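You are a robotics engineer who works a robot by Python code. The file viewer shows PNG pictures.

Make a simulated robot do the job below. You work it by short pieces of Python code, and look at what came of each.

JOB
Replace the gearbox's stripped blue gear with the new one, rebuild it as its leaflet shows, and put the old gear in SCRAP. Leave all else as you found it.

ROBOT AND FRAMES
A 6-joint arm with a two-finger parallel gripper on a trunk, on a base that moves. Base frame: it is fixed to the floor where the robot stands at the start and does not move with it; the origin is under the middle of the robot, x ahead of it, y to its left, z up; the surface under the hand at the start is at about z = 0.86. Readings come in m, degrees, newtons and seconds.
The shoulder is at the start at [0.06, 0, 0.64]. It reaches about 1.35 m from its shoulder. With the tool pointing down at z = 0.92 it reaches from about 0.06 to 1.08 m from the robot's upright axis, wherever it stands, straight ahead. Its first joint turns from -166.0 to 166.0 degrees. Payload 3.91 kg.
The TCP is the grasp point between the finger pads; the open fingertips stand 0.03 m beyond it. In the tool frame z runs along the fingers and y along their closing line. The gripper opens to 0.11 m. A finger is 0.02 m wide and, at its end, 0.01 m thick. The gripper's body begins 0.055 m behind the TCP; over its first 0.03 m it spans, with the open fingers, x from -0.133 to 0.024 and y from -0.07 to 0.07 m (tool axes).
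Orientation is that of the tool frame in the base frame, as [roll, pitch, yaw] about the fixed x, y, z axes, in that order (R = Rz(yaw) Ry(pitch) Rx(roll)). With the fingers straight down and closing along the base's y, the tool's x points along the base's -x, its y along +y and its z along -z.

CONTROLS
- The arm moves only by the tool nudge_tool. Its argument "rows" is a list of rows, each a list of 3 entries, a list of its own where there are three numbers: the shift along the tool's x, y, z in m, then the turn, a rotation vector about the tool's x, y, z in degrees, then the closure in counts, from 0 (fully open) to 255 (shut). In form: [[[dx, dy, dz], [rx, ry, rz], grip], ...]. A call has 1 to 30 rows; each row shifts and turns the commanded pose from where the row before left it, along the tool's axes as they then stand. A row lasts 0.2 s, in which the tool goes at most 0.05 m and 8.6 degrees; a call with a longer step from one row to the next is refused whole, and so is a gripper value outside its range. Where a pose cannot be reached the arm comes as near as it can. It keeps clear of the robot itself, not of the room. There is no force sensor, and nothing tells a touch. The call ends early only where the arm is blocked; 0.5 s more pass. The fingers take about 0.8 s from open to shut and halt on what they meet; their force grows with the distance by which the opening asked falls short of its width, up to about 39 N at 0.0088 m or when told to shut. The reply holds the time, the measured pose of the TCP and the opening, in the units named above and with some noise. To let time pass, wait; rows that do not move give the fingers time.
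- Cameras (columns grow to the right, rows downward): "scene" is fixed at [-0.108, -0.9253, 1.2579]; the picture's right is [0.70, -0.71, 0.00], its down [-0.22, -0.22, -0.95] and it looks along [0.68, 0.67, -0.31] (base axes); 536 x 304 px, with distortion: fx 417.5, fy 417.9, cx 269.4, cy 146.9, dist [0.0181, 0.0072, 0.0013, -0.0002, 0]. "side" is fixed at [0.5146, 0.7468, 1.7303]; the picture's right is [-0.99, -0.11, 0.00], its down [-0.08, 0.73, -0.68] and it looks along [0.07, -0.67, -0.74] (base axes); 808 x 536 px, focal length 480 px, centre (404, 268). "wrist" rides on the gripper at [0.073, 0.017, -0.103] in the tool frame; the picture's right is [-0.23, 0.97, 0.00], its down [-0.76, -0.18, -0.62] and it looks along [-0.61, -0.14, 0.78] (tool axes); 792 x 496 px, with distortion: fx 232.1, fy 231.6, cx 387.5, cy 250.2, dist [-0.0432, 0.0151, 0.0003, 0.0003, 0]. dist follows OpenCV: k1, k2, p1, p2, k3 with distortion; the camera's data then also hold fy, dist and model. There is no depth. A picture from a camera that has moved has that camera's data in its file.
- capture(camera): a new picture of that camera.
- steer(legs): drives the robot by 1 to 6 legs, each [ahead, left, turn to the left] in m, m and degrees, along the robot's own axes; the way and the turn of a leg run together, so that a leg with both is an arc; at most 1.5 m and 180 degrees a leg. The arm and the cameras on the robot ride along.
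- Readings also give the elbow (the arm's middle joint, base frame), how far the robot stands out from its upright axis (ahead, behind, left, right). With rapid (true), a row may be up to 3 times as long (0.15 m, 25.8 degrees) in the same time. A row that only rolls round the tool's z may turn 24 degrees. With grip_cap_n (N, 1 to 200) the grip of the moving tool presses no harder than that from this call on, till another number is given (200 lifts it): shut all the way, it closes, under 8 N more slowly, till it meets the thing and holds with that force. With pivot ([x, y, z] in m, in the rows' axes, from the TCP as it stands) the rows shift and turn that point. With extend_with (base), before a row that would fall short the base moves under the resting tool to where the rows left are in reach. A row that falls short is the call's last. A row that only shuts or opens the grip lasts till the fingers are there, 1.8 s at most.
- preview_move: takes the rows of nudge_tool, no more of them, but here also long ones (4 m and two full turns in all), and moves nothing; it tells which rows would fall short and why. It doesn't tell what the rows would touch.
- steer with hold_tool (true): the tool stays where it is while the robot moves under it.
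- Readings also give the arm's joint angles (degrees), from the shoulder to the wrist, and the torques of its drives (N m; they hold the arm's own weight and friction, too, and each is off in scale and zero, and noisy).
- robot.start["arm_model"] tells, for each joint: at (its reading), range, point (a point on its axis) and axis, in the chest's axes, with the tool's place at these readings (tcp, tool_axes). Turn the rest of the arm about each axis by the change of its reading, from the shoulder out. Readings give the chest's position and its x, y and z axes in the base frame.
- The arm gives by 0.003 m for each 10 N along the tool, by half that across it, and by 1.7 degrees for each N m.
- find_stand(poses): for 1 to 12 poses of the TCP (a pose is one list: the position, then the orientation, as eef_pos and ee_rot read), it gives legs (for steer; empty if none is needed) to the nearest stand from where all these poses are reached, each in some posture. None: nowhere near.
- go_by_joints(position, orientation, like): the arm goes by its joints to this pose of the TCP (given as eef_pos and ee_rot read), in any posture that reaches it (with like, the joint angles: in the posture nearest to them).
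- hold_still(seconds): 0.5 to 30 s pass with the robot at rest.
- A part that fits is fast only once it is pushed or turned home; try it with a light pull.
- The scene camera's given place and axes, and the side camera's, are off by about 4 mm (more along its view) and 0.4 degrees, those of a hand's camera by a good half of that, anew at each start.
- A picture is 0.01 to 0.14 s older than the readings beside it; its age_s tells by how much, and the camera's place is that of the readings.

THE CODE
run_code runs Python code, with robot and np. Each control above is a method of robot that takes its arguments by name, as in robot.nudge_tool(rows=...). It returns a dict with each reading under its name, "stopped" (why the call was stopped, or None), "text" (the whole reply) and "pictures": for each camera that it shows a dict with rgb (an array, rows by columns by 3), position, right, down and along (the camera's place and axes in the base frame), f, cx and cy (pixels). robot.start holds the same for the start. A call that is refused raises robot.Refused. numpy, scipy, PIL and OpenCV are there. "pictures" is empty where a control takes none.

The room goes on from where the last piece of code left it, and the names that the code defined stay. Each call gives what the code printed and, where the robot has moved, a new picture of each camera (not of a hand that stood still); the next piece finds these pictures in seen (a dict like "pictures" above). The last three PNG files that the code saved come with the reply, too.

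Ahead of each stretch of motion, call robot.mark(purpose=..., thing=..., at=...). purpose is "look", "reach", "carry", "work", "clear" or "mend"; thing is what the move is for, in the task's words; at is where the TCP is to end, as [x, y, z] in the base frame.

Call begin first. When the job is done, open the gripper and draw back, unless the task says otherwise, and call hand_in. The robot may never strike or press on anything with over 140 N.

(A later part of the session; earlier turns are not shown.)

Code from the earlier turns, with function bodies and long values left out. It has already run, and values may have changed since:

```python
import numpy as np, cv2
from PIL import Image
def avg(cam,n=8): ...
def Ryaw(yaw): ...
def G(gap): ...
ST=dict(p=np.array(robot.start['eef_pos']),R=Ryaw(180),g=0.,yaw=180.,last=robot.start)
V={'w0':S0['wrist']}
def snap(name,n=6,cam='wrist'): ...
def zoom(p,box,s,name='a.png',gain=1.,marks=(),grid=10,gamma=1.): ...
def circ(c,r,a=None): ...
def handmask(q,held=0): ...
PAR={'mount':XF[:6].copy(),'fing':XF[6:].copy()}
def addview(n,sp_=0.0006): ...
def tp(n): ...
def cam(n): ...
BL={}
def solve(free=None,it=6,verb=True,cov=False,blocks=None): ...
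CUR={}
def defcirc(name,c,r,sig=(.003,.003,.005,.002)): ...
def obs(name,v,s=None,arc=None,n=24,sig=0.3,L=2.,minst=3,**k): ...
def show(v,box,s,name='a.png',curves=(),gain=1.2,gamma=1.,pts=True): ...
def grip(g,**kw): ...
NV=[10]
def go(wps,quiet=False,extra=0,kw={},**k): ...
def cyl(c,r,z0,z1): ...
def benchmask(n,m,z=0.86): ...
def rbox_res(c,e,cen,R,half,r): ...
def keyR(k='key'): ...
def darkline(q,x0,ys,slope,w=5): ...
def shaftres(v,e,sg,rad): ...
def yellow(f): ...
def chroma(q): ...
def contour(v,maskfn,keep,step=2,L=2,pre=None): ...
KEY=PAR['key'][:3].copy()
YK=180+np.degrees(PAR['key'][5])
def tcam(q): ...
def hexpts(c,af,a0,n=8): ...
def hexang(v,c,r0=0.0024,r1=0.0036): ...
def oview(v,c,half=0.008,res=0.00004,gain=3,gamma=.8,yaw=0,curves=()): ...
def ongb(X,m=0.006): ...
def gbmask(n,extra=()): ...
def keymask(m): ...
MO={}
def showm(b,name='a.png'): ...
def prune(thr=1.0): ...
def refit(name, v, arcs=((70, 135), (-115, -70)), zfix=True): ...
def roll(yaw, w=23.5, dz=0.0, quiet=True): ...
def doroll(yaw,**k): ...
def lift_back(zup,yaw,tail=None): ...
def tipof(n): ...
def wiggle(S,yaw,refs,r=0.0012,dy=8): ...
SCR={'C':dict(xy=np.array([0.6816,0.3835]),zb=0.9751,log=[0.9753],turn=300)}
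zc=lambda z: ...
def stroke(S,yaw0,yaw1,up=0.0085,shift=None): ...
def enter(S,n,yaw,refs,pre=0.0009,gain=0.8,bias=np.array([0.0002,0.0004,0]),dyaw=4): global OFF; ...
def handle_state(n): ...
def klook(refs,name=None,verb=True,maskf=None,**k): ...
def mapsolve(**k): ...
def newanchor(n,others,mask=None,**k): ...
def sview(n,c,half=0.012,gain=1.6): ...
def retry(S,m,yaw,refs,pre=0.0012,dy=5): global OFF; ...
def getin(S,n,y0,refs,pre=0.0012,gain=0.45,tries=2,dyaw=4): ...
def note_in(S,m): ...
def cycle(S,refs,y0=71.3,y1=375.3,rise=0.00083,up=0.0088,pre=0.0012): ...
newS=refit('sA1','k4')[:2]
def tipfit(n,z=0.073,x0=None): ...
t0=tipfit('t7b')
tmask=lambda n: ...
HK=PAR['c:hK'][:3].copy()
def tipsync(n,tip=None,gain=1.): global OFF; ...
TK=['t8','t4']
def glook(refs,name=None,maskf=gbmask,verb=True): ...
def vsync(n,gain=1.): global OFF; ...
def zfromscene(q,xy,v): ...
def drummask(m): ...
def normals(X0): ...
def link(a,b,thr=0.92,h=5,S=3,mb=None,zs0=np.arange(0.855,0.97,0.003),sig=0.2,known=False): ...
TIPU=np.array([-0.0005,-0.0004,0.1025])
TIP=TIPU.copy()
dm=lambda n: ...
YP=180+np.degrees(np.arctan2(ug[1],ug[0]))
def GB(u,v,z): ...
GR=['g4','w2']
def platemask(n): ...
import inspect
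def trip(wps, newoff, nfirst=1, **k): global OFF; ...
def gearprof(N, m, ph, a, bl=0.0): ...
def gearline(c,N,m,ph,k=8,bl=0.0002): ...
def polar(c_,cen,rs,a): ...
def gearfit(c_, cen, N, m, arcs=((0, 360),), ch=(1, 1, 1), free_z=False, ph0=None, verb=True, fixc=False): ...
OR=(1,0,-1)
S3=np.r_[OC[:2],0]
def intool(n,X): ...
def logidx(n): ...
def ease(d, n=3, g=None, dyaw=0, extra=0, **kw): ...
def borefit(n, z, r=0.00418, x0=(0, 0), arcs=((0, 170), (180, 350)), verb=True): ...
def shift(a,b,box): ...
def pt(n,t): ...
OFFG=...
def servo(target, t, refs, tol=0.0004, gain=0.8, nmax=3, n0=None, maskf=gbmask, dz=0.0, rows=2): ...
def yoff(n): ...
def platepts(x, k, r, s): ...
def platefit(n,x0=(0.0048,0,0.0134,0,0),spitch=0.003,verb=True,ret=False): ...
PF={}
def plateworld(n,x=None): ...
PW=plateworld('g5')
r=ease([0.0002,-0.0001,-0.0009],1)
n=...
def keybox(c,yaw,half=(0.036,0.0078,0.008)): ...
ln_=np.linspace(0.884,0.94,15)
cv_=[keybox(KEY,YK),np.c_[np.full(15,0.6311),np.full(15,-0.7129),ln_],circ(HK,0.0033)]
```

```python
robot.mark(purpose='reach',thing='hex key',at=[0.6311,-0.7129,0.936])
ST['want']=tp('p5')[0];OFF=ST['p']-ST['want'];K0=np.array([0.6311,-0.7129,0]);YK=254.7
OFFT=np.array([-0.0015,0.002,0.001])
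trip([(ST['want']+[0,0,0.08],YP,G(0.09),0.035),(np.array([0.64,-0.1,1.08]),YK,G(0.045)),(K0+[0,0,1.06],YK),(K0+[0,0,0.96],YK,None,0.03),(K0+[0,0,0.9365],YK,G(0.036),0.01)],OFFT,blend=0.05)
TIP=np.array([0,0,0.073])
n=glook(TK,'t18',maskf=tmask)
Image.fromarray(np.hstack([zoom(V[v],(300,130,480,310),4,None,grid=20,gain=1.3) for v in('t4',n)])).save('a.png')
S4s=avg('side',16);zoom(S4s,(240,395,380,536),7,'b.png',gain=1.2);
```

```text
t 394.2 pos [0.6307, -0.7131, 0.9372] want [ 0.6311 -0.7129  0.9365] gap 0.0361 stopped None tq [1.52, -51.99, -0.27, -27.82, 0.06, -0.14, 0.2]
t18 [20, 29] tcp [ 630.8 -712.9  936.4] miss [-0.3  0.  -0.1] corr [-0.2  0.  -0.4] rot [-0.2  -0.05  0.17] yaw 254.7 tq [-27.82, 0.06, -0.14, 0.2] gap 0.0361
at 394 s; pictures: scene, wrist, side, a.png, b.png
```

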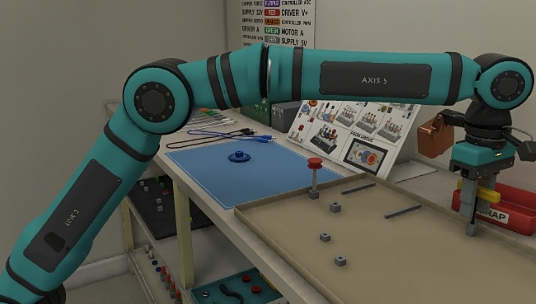

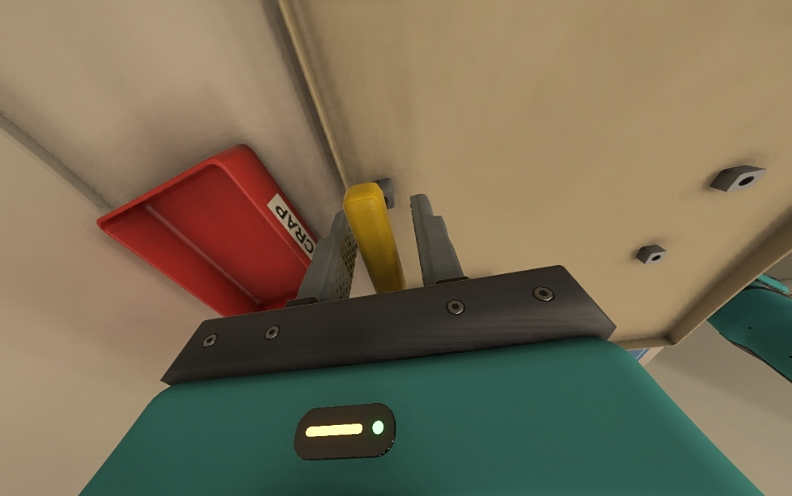

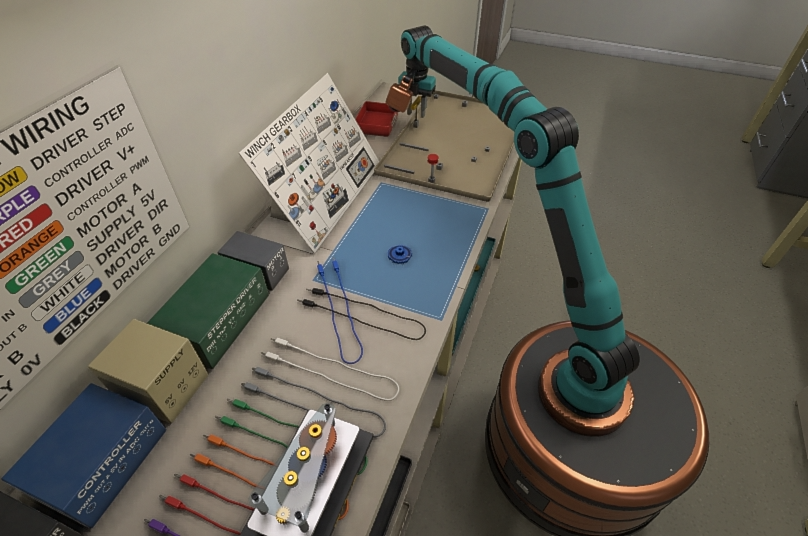

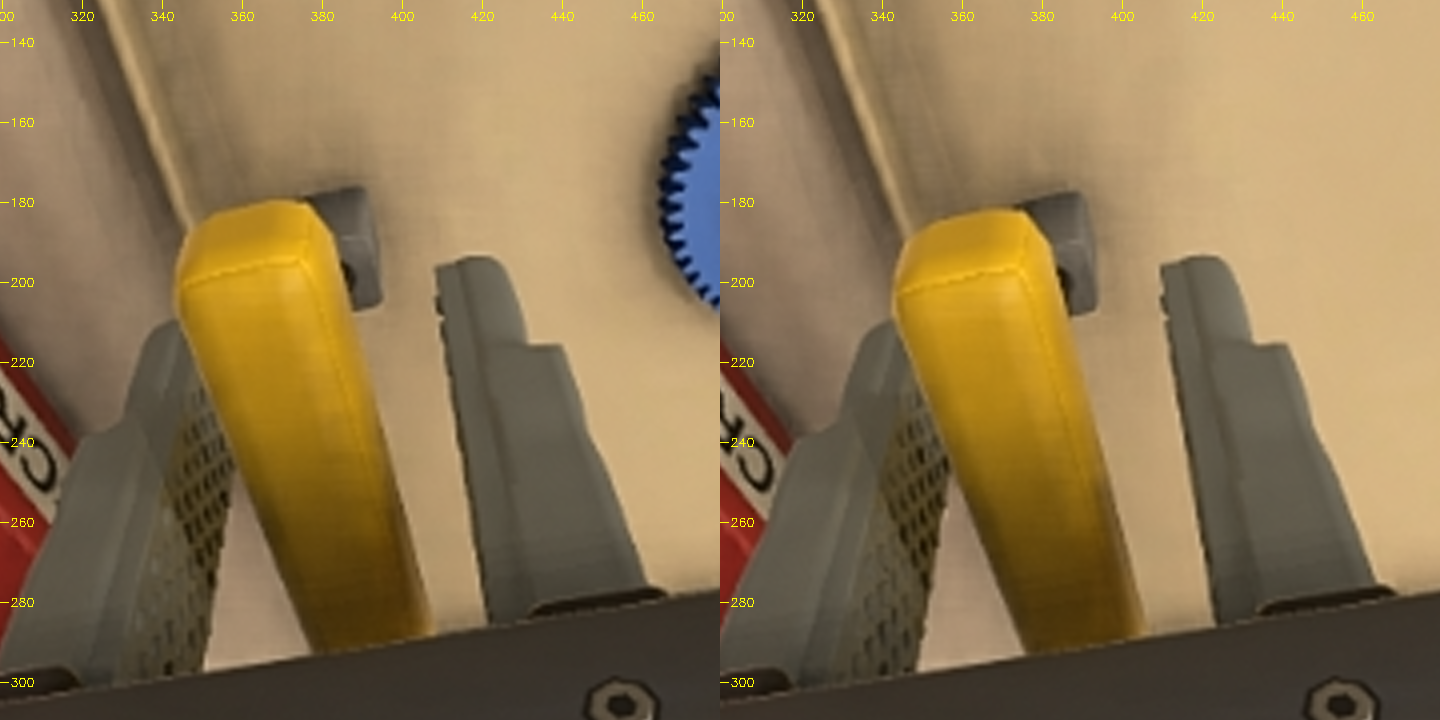

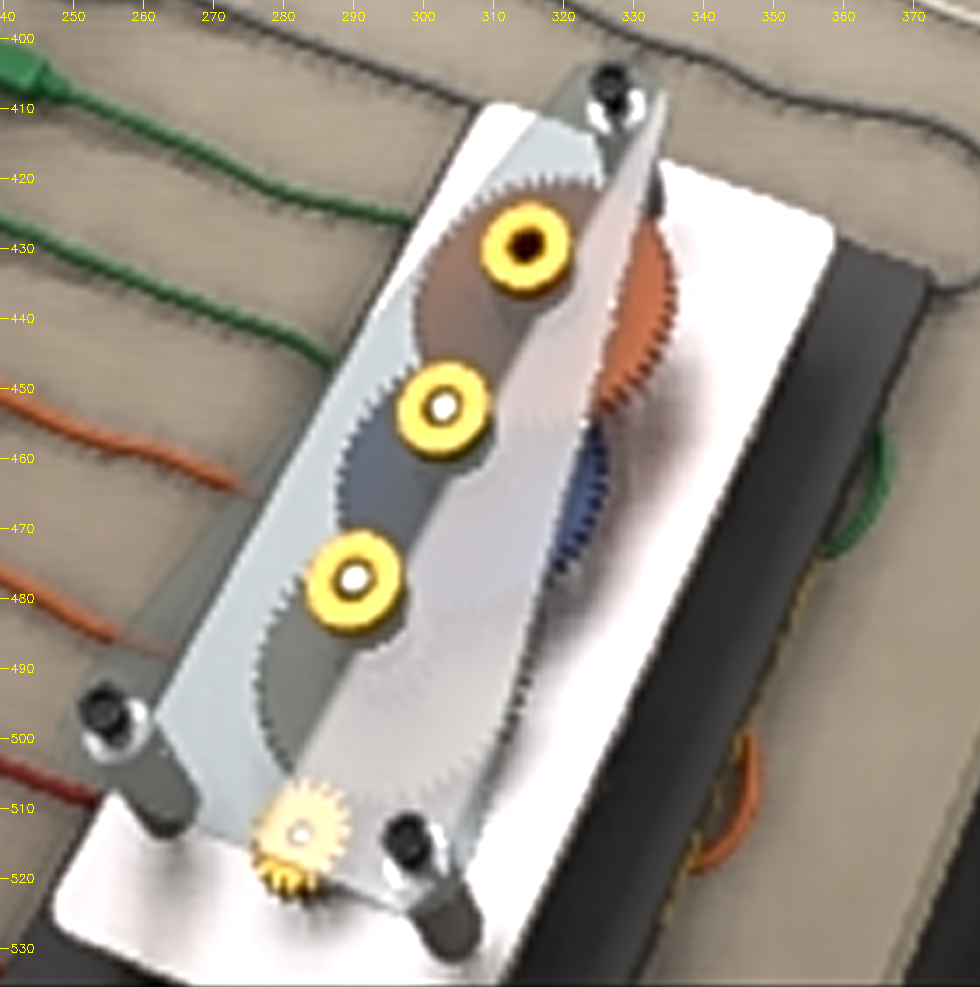

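```python
grip(255,grip_cap_n=200)
robot.mark(purpose='carry',thing='hex key',at=[0.6814,0.3838,1.07])
go([(K0+[0,0,0.96],YK,None,0.012),(K0+[0,0,0.99],YK,None,0.02)],blend=0.003)
n=glook(TK,'t19',maskf=tmask);V[n].update({k:v for k,v in avg('wrist',12).items() if k in('rgb','f32')})
print('tip',np.round((tipfit(n)-t0)*1e3,2),np.round((tipfit('t7')-t0)*1e3,2),handle_state(n),handle_state('t7'))
defcirc('hC',[0.6814,0.3840,0.9828],0.0049)
for v in('v83','p5'):
    x=refit('hC',v,arcs=((100,260),));print(v,np.round(x*1e3,2),hexang(v,x))
ims=[oview(v,x,half=0.008,res=0.00004,gain=2.5) for v in('v83','p5')]
Image.fromarray(np.hstack(ims+[zoom(V[v],(360,165,400,205),10,None,gain=1.5) for v in('t7',n)])).save('a.png')
```

```text
grip 255 gap 0.0148 t 395.0 [0.6311, -0.7135, 0.9374] [1.41, -52.34, 0.08, -27.15, -0.06, -0.05, 0.28]
n 5 t 396.6 pos [ 630.6 -712.2  990.7] miss [-0.5  0.7  0.7] rot [-0.06 -0.01  0.17] gap 0.0148 j7 -126.3 tq [1.62, -52.95, -0.57, -28.27, -0.12, -0.09, 0.26]
t19 [30, 23] tcp [ 630.3 -712.   990.3] miss [-0.8  0.9  0.3] corr [-0.3  0.2 -0.4] rot [-0.1  -0.01  0.18] yaw 254.7 tq [-28.27, -0.12, -0.09, 0.26] gap 0.0148
tip [-0.36  0.21] [ 0.02 -0.01] (np.float64(183.27), np.float64(343.32)) (np.float64(183.17), np.float64(342.2))
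v83 [681.1  384.58 982.8 ] (array([11., 12., 18., 25., 53., 55., 44.]), array([2.9, 2.9, 1.8, 0.6, 1.4, 1.2, 0. ]), array([38., 26., 17., 22., 44., 65., 74.], dtype=float32))
p5 [681.09 384.15 982.8 ] (array([14., 12., 12., 40., 39., 48., 50.]), array([3.1, 3.4, 0.9, 1.2, 0.8, 0.4, 0.3]), array([43., 28., 18., 24., 45., 68., 79.], dtype=float32))
at 397 s; pictures: scene, wrist, side, a.png
```

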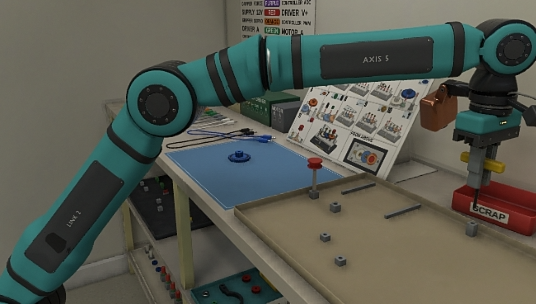

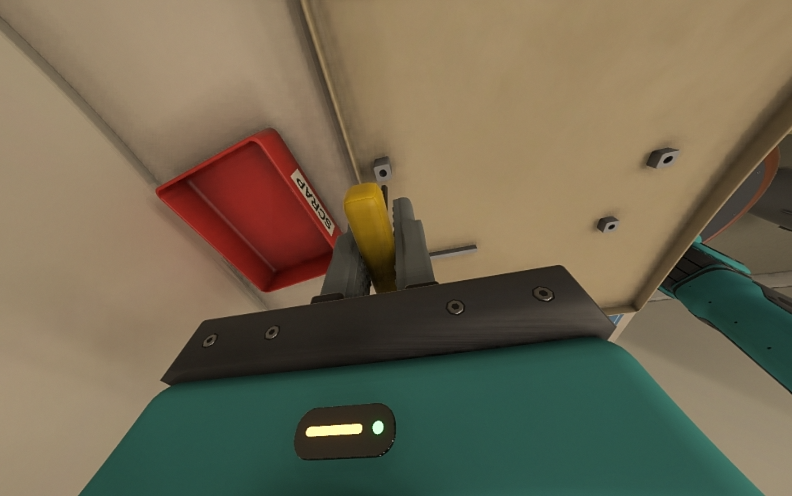

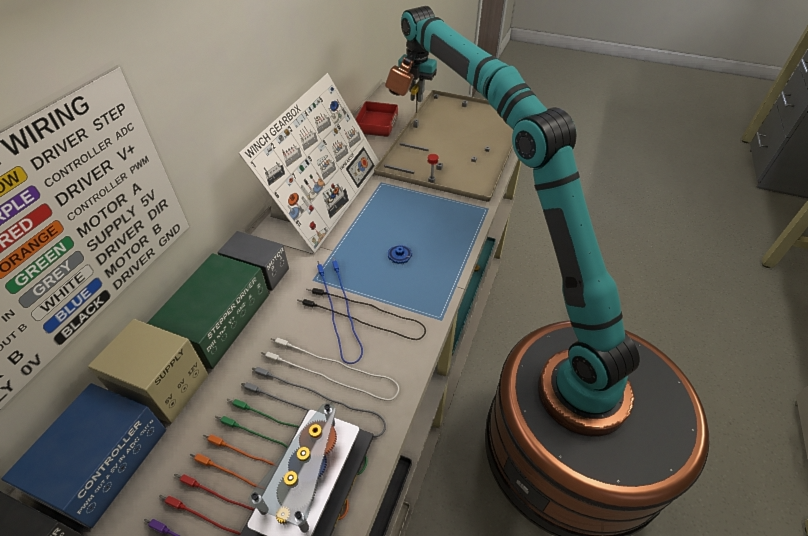

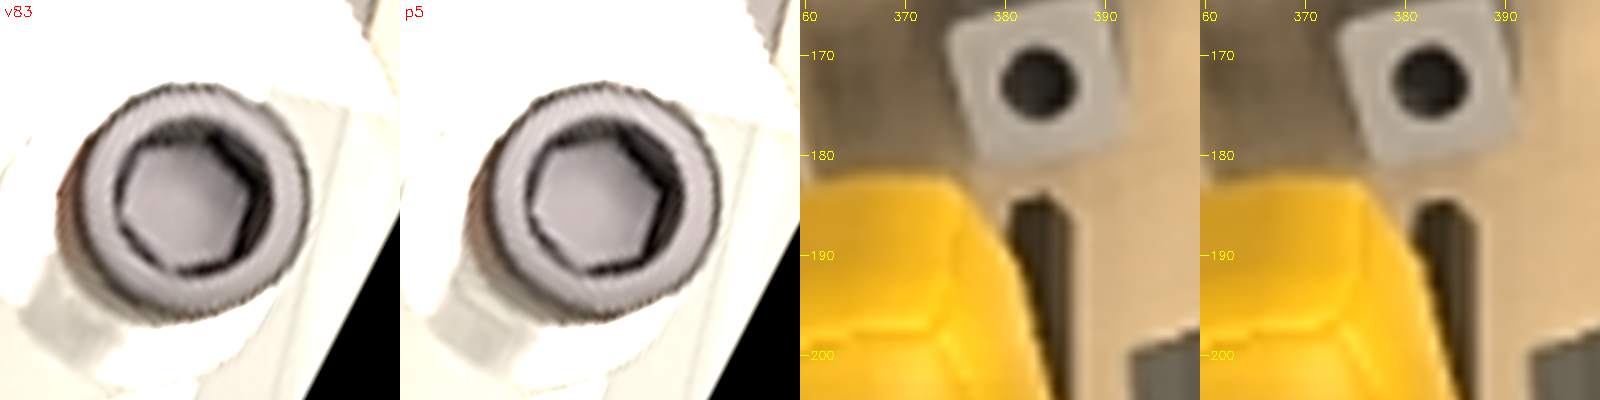

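```python
TIP=np.array([-0.0003,0.0002,0.073])
SC_=dict(xy=np.array([0.6813,0.3840]),zb=0.9790,log=[])
robot.mark(purpose='carry',thing='hex key',at=[0.6813,0.384,1.071])
c0=np.r_[SC_['xy'],0]
trip([(K0+[0,0,1.06],YK),(np.array([0.61,-0.45,1.10]),272),(np.array([0.63,0.0,1.11]),322),(c0+[0,0,1.10],371),(c0+[0,0,1.071],371,None,0.012)],OFFG,blend=0.05)
n=klook(['v33','g4','k1','w2','v45'],'q1');V[n].update({k:v for k,v in avg('wrist',16).items() if k in('rgb','f32')})
print([len(MO.get((a,n),[[]])[0]) for a in['v33','g4','k1','w2','v45']])
zoom(V[n],(0,0,792,496),2,'a.png',grid=50,gain=1.2,marks=[(MO[a,n][1],(0,255,0)) for a in['v33','g4','k1','w2','v45'] if (a,n) in MO])
show(n,(355,150,410,205),14,'b.png',curves=['hC'],gain=1.6,pts=False);
```

```text
t 403.4 pos [0.6803, 0.3838, 1.071] want [0.6813 0.384  1.071 ] gap 0.0148 stopped None tq [2.88, -35.1, -0.78, -27.03, -0.03, 0.02, 0.25]
q1 [0, 0, 0, 2, 0] tip [679.3 383.6 997.5] miss [-2.  -0.4 -0.5] corr [-0.8  0.2 -0.2] rot [-0.09  0.04 -0.17] yaw 371.0 tq [-27.03, -0.03, 0.02, 0.25] gap 0.0148
[0, 0, 0, 2, 0]
at 403 s; pictures: scene, wrist, side, a.png, b.png
```

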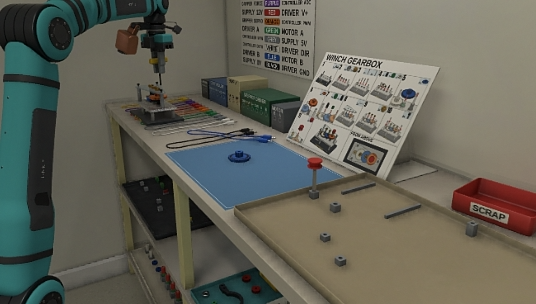

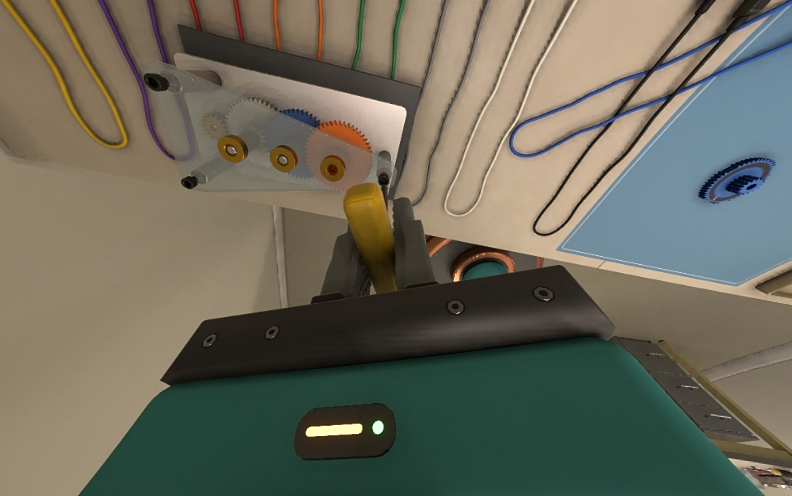

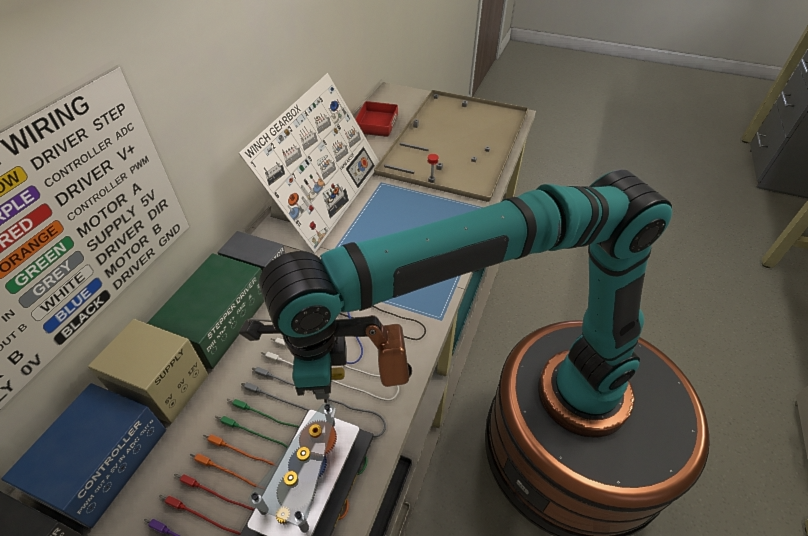

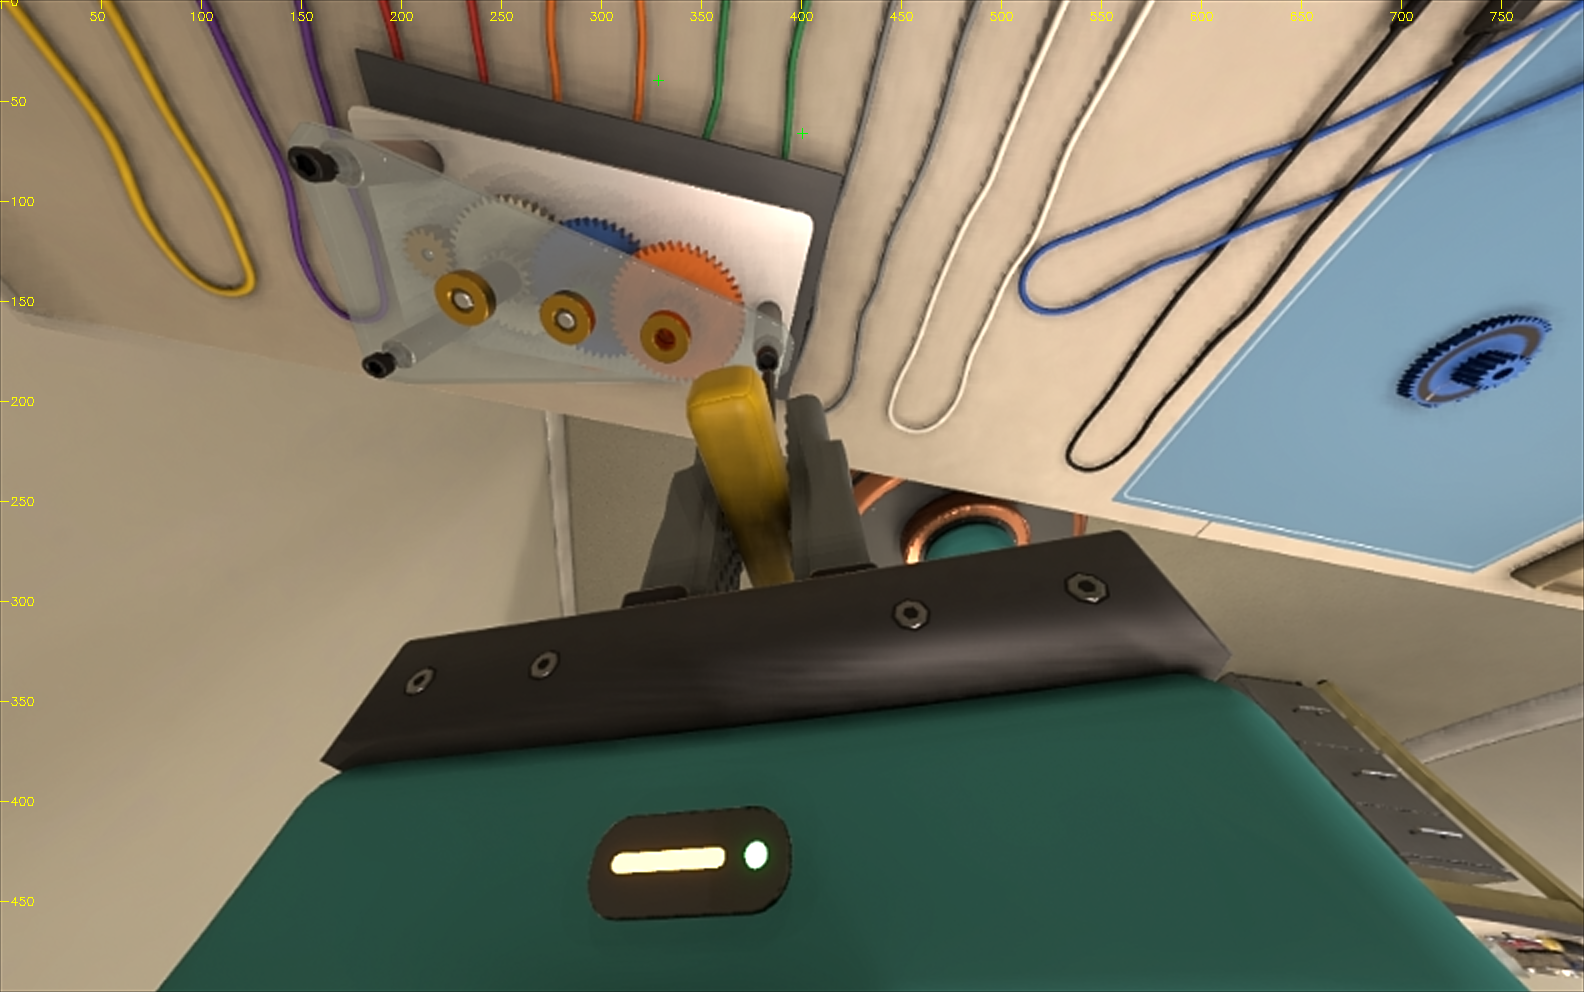

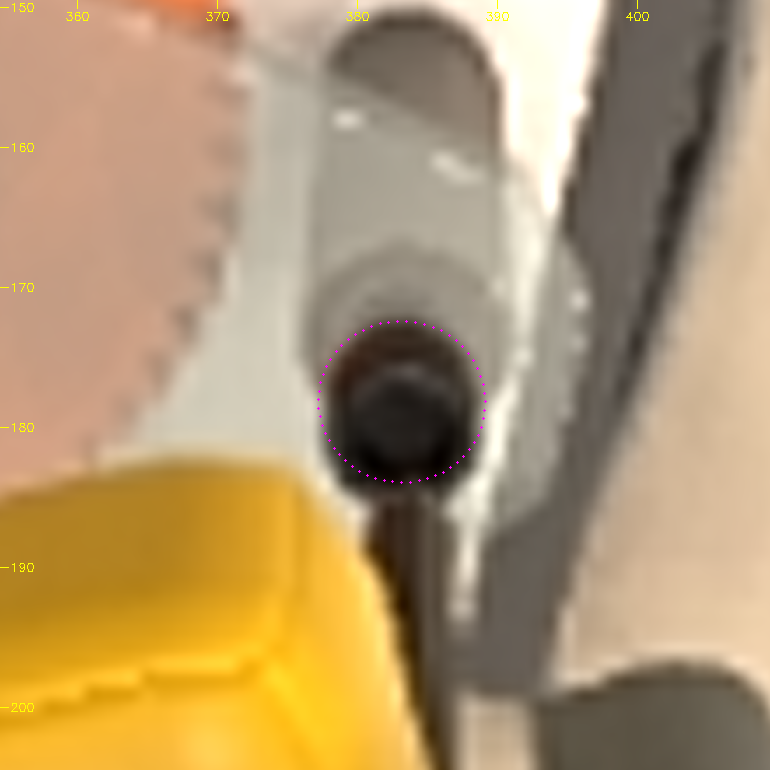

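```python
for k in [k for k in BL if k[0]=='m' and k[2]=='q1']: del BL[k];MO.pop((k[1],k[2]),None)
PAR['v:q1'][:]=0
for nm,c in(('B3',(0.69176,0.42545)),('B2',(0.70147,0.46383)),('B1',(0.71117,0.50222))): defcirc(nm,[*c,0.9808],0.0098,sig=(.0002,.0002,.0002,.0001))
def bobs(n,Ls=(4,2,1.2),solve_=True):
    for L in Ls:
        for nm in('B3','B2','B1'): obs(nm,n,arc=(80,280),n=18,L=L,ch=(0.5,0.3,-1),minst=2,sig=0.25)
        if solve_: solve(free=['v:'+n],verb=False,it=3)
bobs('q1')
print(np.round(tipof('q1')*1e3,2),np.round(PAR['v:q1'][3:]*1e3,2),np.round(np.degrees(PAR['v:q1'][:3]),2),solve(free=['v:q1'],cov=True)['v:q1'][3:]*1e3)
defcirc('hA',[0.7563,0.5343,0.9828],0.0049);defcirc('hB',[0.6871,0.5518,0.9828],0.0049)
show('q1',(135,55,405,205),6,'a.png',curves=['B3','B2','B1','hC','hA','hB','pCo'],gain=1.5,pts=True);
ims=[oview('q1',PAR['c:'+k][:3],half=0.009,res=0.00004,gain=3.5,curves=[CUR[k][1](np.linspace(0,6.28,40))]) for k in('hC','hA','hB')]
Image.fromarray(np.hstack(ims)).save('b.png')
```

```text
rms 0.407 N 6 m 60
[681.34 383.4  998.34] [ 1.11 -0.05  0.59] [ 0.01 -0.03 -0.04] [0.1583 0.1313 0.2361]
at 403 s; pictures: a.png, b.png
```

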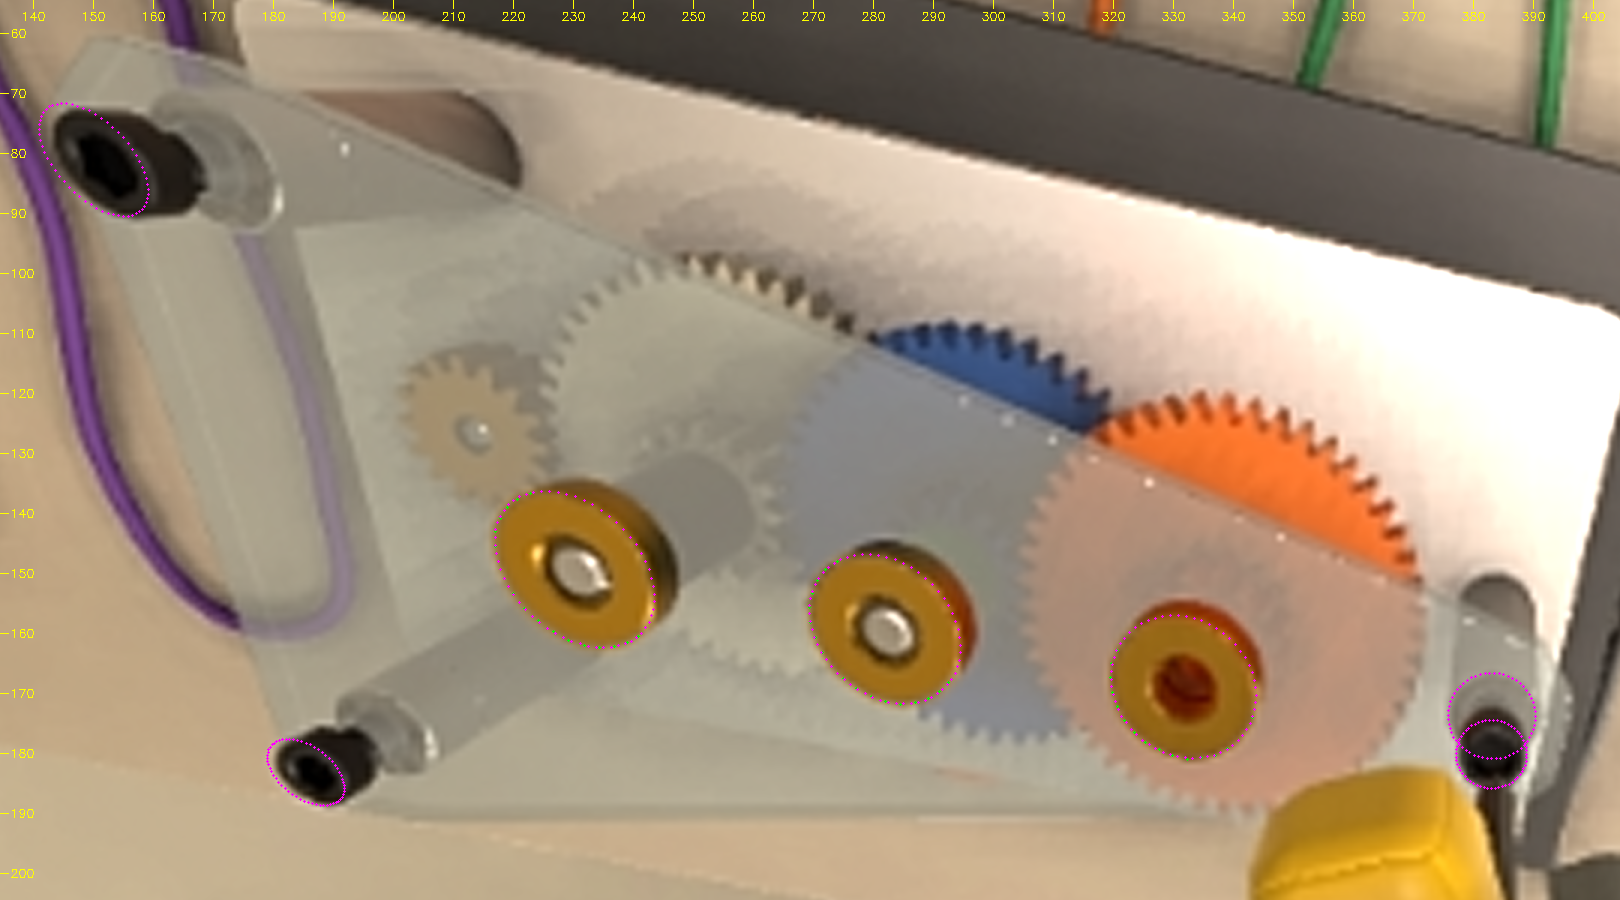

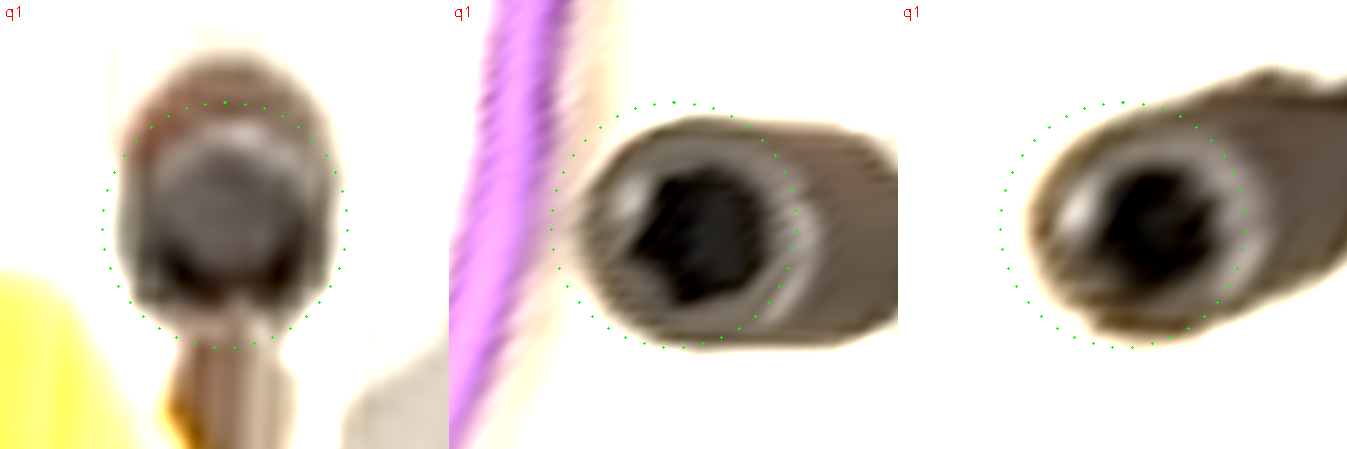

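```python
def qlk(name=None,refs=(),verb=True,navg=6):
    NV[0]+=1;n=name or 'v%d'%NV[0];q=snap(n,navg);addview(n);q['mask']=keymask(handmask(q))
    bobs(n);c=[]
    if refs:
        c=[link(a,n,known=True,S=2) for a in refs]
        if sum(c): solve(free=['v:'+n],verb=False,it=3)
    t=tipof(n);w=ST['want']-[0,0,TIP[2]]
    if verb: print(n,c,'tip',np.round(t*1e3,1),'miss',np.round((t-w)*1e3,1),'corr',np.round(PAR['v:'+n][3:]*1e3,1),'yaw',round(ST['yaw'],1),'tq',ST['last']['joint torques'][3:],'gap',ST['last']['finger_gap'])
    return n
def enter2(S,n,yaw,refs,pre=0.0016,gain=0.55,dyaw=4,fast=None):
    global OFF
    t=tipof(n);w=ST['want']-[0,0,TIP[2]];OFF=OFF-gain*(t-w)*[1,1,.5]
    zb=S['zb'];xy=S['xy']
    go(([([*xy,zc(zb+0.008)],yaw,255,0.005)] if fast else [])+[([*xy,zc(zb+0.0048)],yaw+dyaw*.5,255,0.002),([*xy,zc(zb+0.0025)],yaw-dyaw,255,0.0012),([*xy,zc(zb-pre)],yaw,255,0.002)],quiet=True,blend=0.0003,w=5)
    return qlk(refs=refs)
def retry2(S,m,yaw,refs,pre=0.0016,dy=6):
    global OFF
    t=tipof(m);e=np.r_[t[:2]-S['xy'],0];OFF=OFF-0.9*e
    go([([*S['xy'],zc(t[2]-0.0008)],yaw+dy*.6,255,0.003),([*S['xy'],zc(t[2]-0.0018)],yaw-dy,255,0.001),([*S['xy'],zc(S['zb']-pre)],yaw,255,0.0015)],quiet=True,w=4,blend=0.0003)
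    return qlk(refs=refs)
SC_['xy']=np.array([0.6812,0.3840])
robot.mark(purpose='work',thing='screw',at=[0.6812,0.384,1.052])
m=enter2(SC_,'q1',371,(),pre=0.002,gain=0.8,fast=True)
show(m,(355,155,410,210),14,'a.png',curves=['hC'],gain=1.6,pts=False);
```

```text
v132 [] tip [681.1 383.7 981. ] miss [-0.1 -0.3  4. ] corr [ 1.2 -0.1  0.5] yaw 371.0 tq [-19.77, 0.61, 0.93, 0.26] gap 0.0148
at 405 s; pictures: scene, wrist, side, a.png
```

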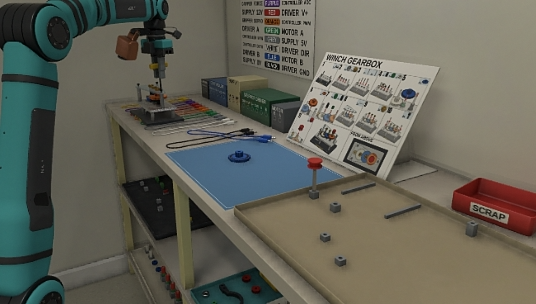

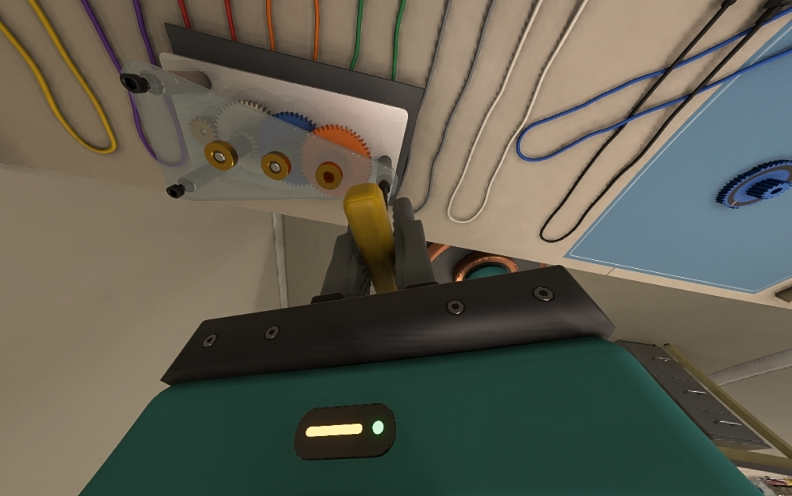

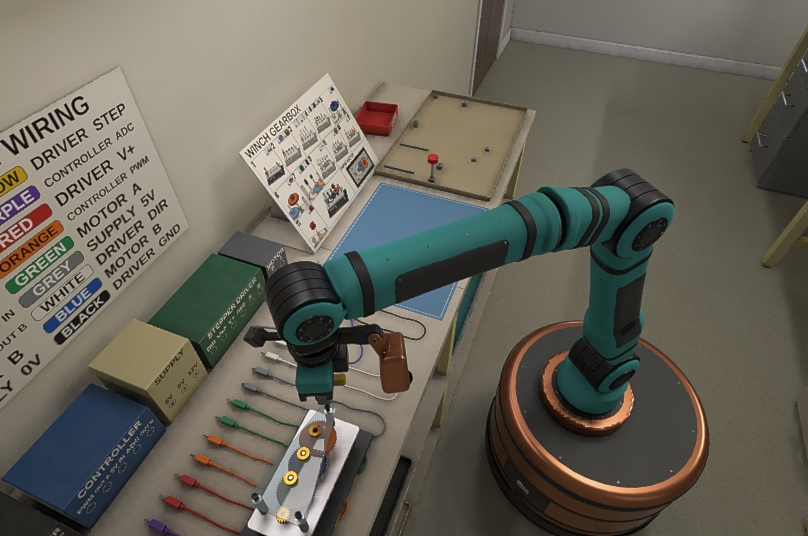

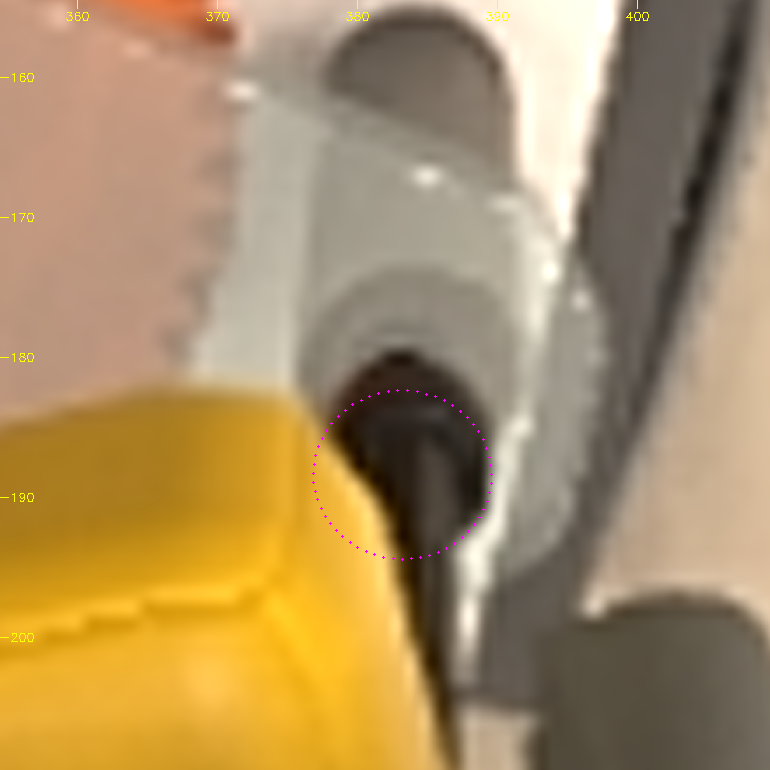

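```python
robot.mark(purpose='mend',thing='screw',at=[0.6812,0.3841,1.052])
SC_['xy']=np.array([0.6812,0.3841])
t=tipof(m);OFF=OFF-0.9*np.r_[t[:2]-SC_['xy'],0];xy=SC_['xy']
go([([*xy,zc(0.9812)],371+5,255,0.003),([*xy,zc(0.9802)],371-8,255,0.001),([*xy,zc(0.9790)],371+4,255,0.001),([*xy,zc(0.9775)],371,255,0.0015)],quiet=True,w=5,blend=0.0003)
m=qlk()
show(m,(355,155,410,210),14,'a.png',curves=['hC'],gain=1.6,pts=False);
```

```text
v133 [] tip [680.8 384.  981.2] miss [-0.4 -0.1  3.7] corr [-0.2 -0.5 -0.4] yaw 371.0 tq [-20.68, 0.96, -0.02, 0.31] gap 0.0148
at 407 s; pictures: scene, wrist, side, a.png
```

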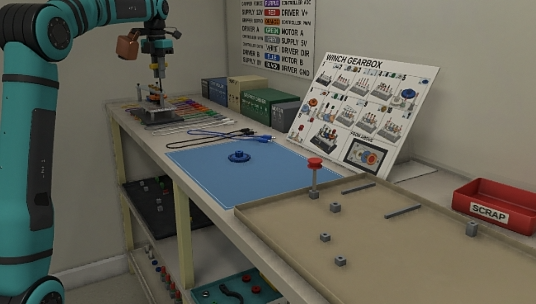

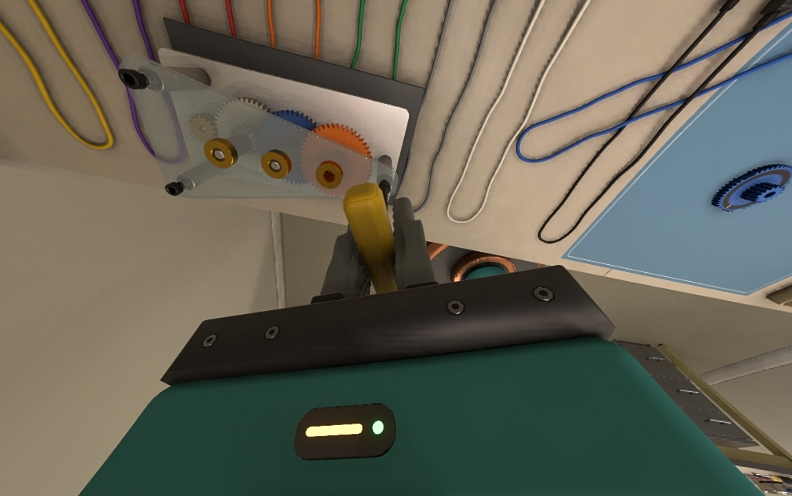

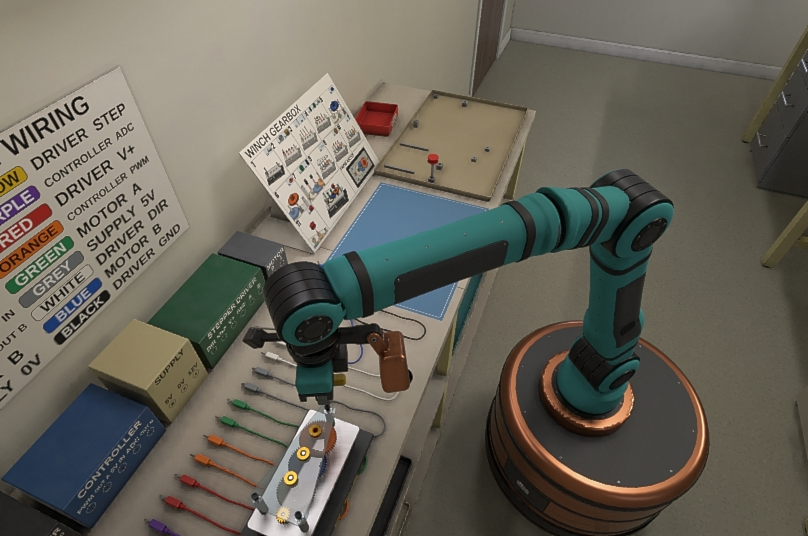

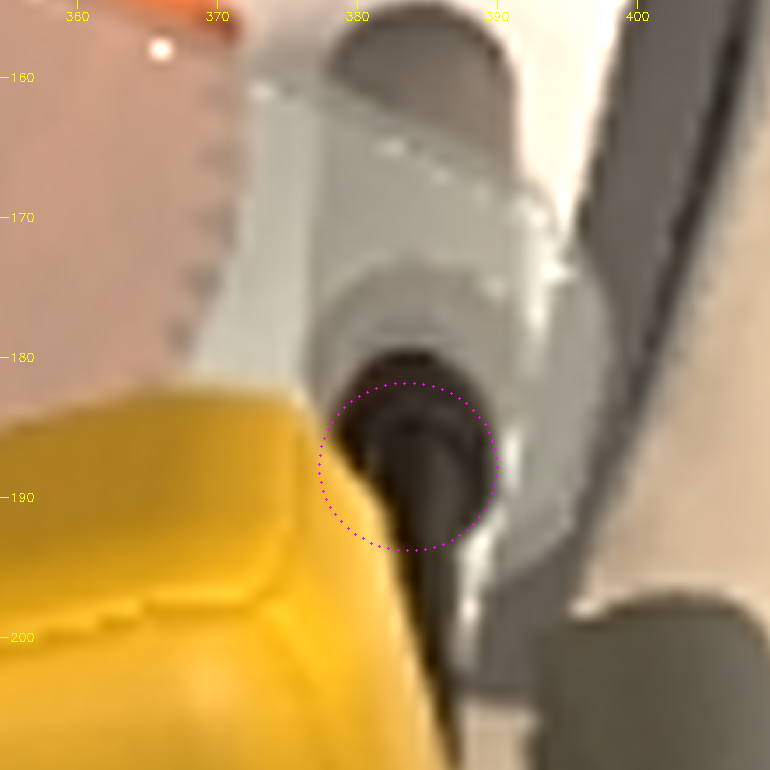

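```python
V[m].update({k:v for k,v in avg('wrist',16).items() if k in('rgb','f32')})
vv=['v42','v43','v31','v52','v132',m]
ims=[zoom(V[v],(368,168,398,208),12,None,gain=2.2,gamma=.8) for v in vv]
for i,v in enumerate(vv): cv2.putText(ims[i],v,(200,40),0,.8,(255,0,0),2)
Image.fromarray(np.vstack([np.hstack(ims[:3]),np.hstack(ims[3:])])).save('a.png')
for v in vv: print(v,np.round(tp(v)[0]*1e3,1),handle_state(v),V[v]['gap'])
Image.fromarray(np.hstack([zoom(V[v],(335,175,405,300),8,None,gain=1.4) for v in('t7','t19')])).save('b.png')
```

```text
v42 [ 681.7  384.1 1052.2] (np.float64(183.16), np.float64(342.42)) 0.0151
v43 [ 681.4  383.9 1052.2] (np.float64(183.06), np.float64(342.42)) 0.0151
v31 [ 681.6  383.2 1052.8] (np.float64(183.21), np.float64(342.38)) 0.0151
v52 [ 687.   551.3 1054.2] (np.float64(183.26), np.float64(342.28)) 0.0151
v132 [ 680.7  383.9 1054. ] (np.float64(183.12), np.float64(342.95)) 0.0148
v133 [ 680.9  384.4 1054.2] (np.float64(183.17), np.float64(342.95)) 0.0148
at 407 s; pictures: a.png, b.png
```

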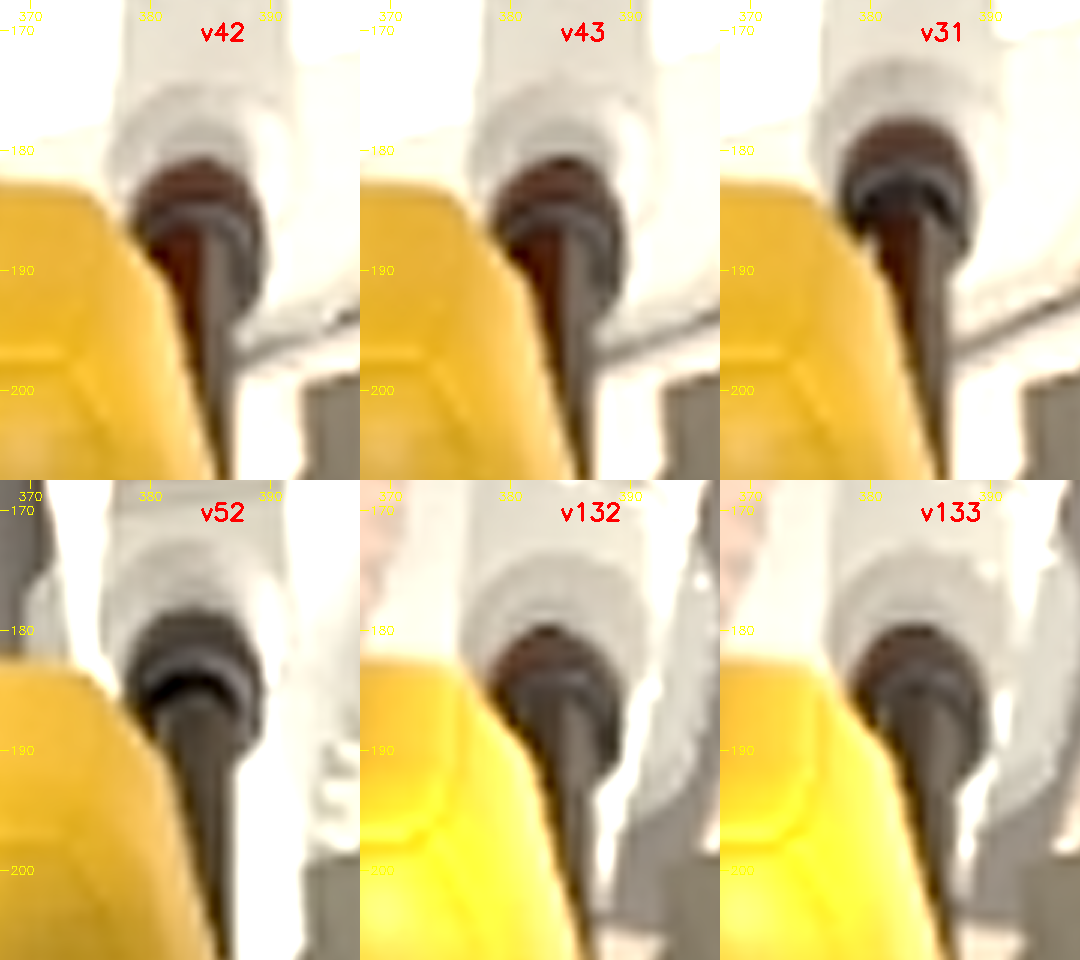

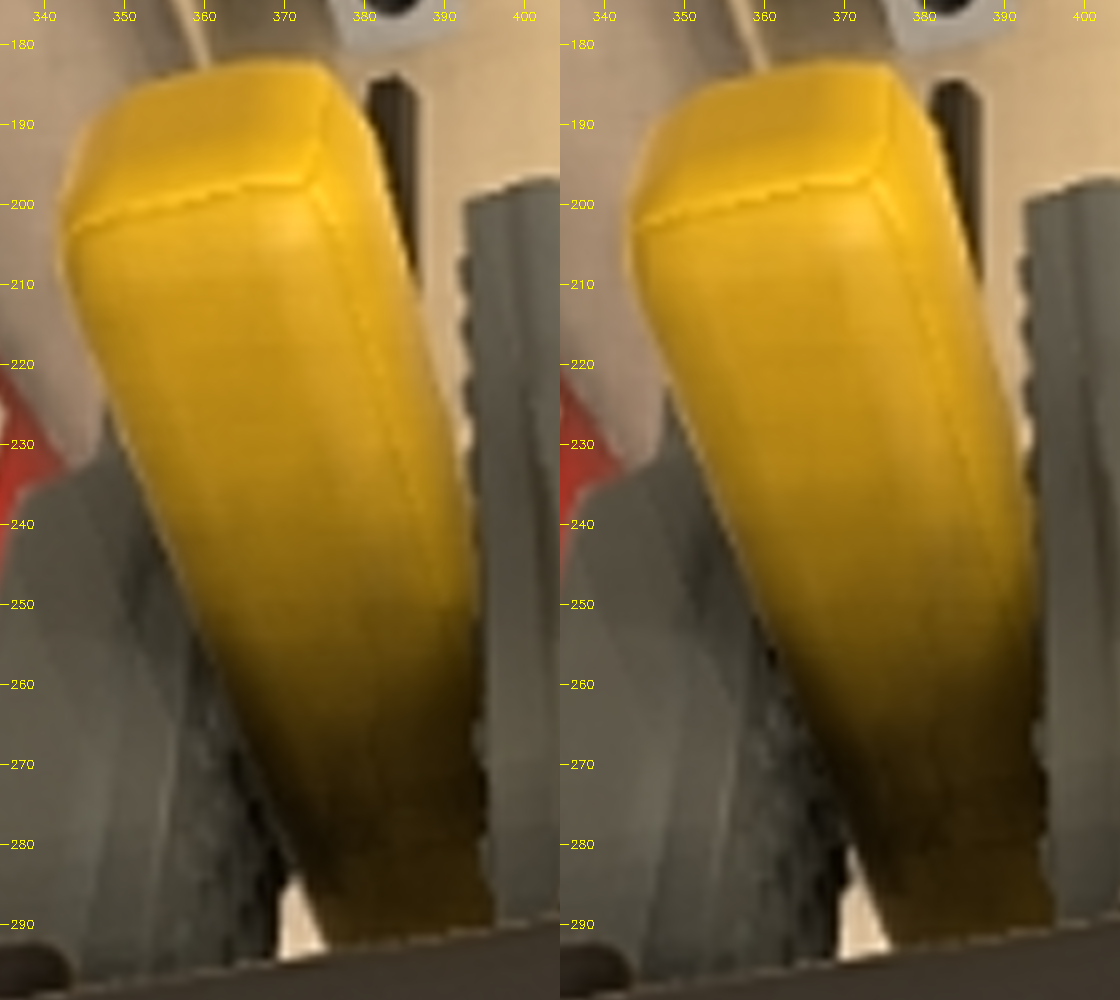

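```python
TIP=np.array([-0.0008,0.0001,0.074])
def tipcmd(xy,z,yaw):
    # TCP that puts the key's tip at (xy,z)
    return np.r_[xy,z]-Ryaw(yaw)@TIP
def tipwant(): return ST['want']+Ryaw(ST['yaw'])@TIP
t=tipof(m);print(np.round(t*1e3,1))
# keep the hand's own offset, correct what is left of the lateral miss
OFF=OFF-0.7*np.r_[(t-tipwant())[:2],0];xy=SC_['xy']
go([(tipcmd(xy,0.9802,371),371+4,255,0.003),(tipcmd(xy,0.9792,371),371-6,255,0.001),(tipcmd(xy,0.9782,371),371+3,255,0.001),(tipcmd(xy,0.9772,371),371,255,0.0015)],quiet=True,w=5,blend=0.0003)
def qlk(name=None,refs=(),verb=True,navg=6):
    NV[0]+=1;n=name or 'v%d'%NV[0];q=snap(n,navg);addview(n);q['mask']=keymask(handmask(q))
    bobs(n);c=[]
    if refs:
        c=[link(a,n,known=True,S=2) for a in refs]
        if sum(c): solve(free=['v:'+n],verb=False,it=3)
    t=tipof(n);w=tipwant()
    if verb: print(n,c,'tip',np.round(t*1e3,1),'miss',np.round((t-w)*1e3,1),'corr',np.round(PAR['v:'+n][3:]*1e3,1),'yaw',round(ST['yaw'],1),'tq',ST['last']['joint torques'][3:],'gap',ST['last']['finger_gap'])
    return n
m=qlk(navg=12)
Image.fromarray(np.hstack([zoom(V[v],(368,168,398,208),12,None,gain=2.2,gamma=.8) for v in('v42','v133',m)])).save('a.png')
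```

```text
[680.3 384.  980.2]
v134 [] tip [680.2 384.2 979.7] miss [-1.   0.1  2.5] corr [-0.1 -0.7 -0.2] yaw 371.0 tq [-22.18, 0.08, -0.45, 0.22] gap 0.0148
at 409 s; pictures: scene, wrist, side, a.png
```

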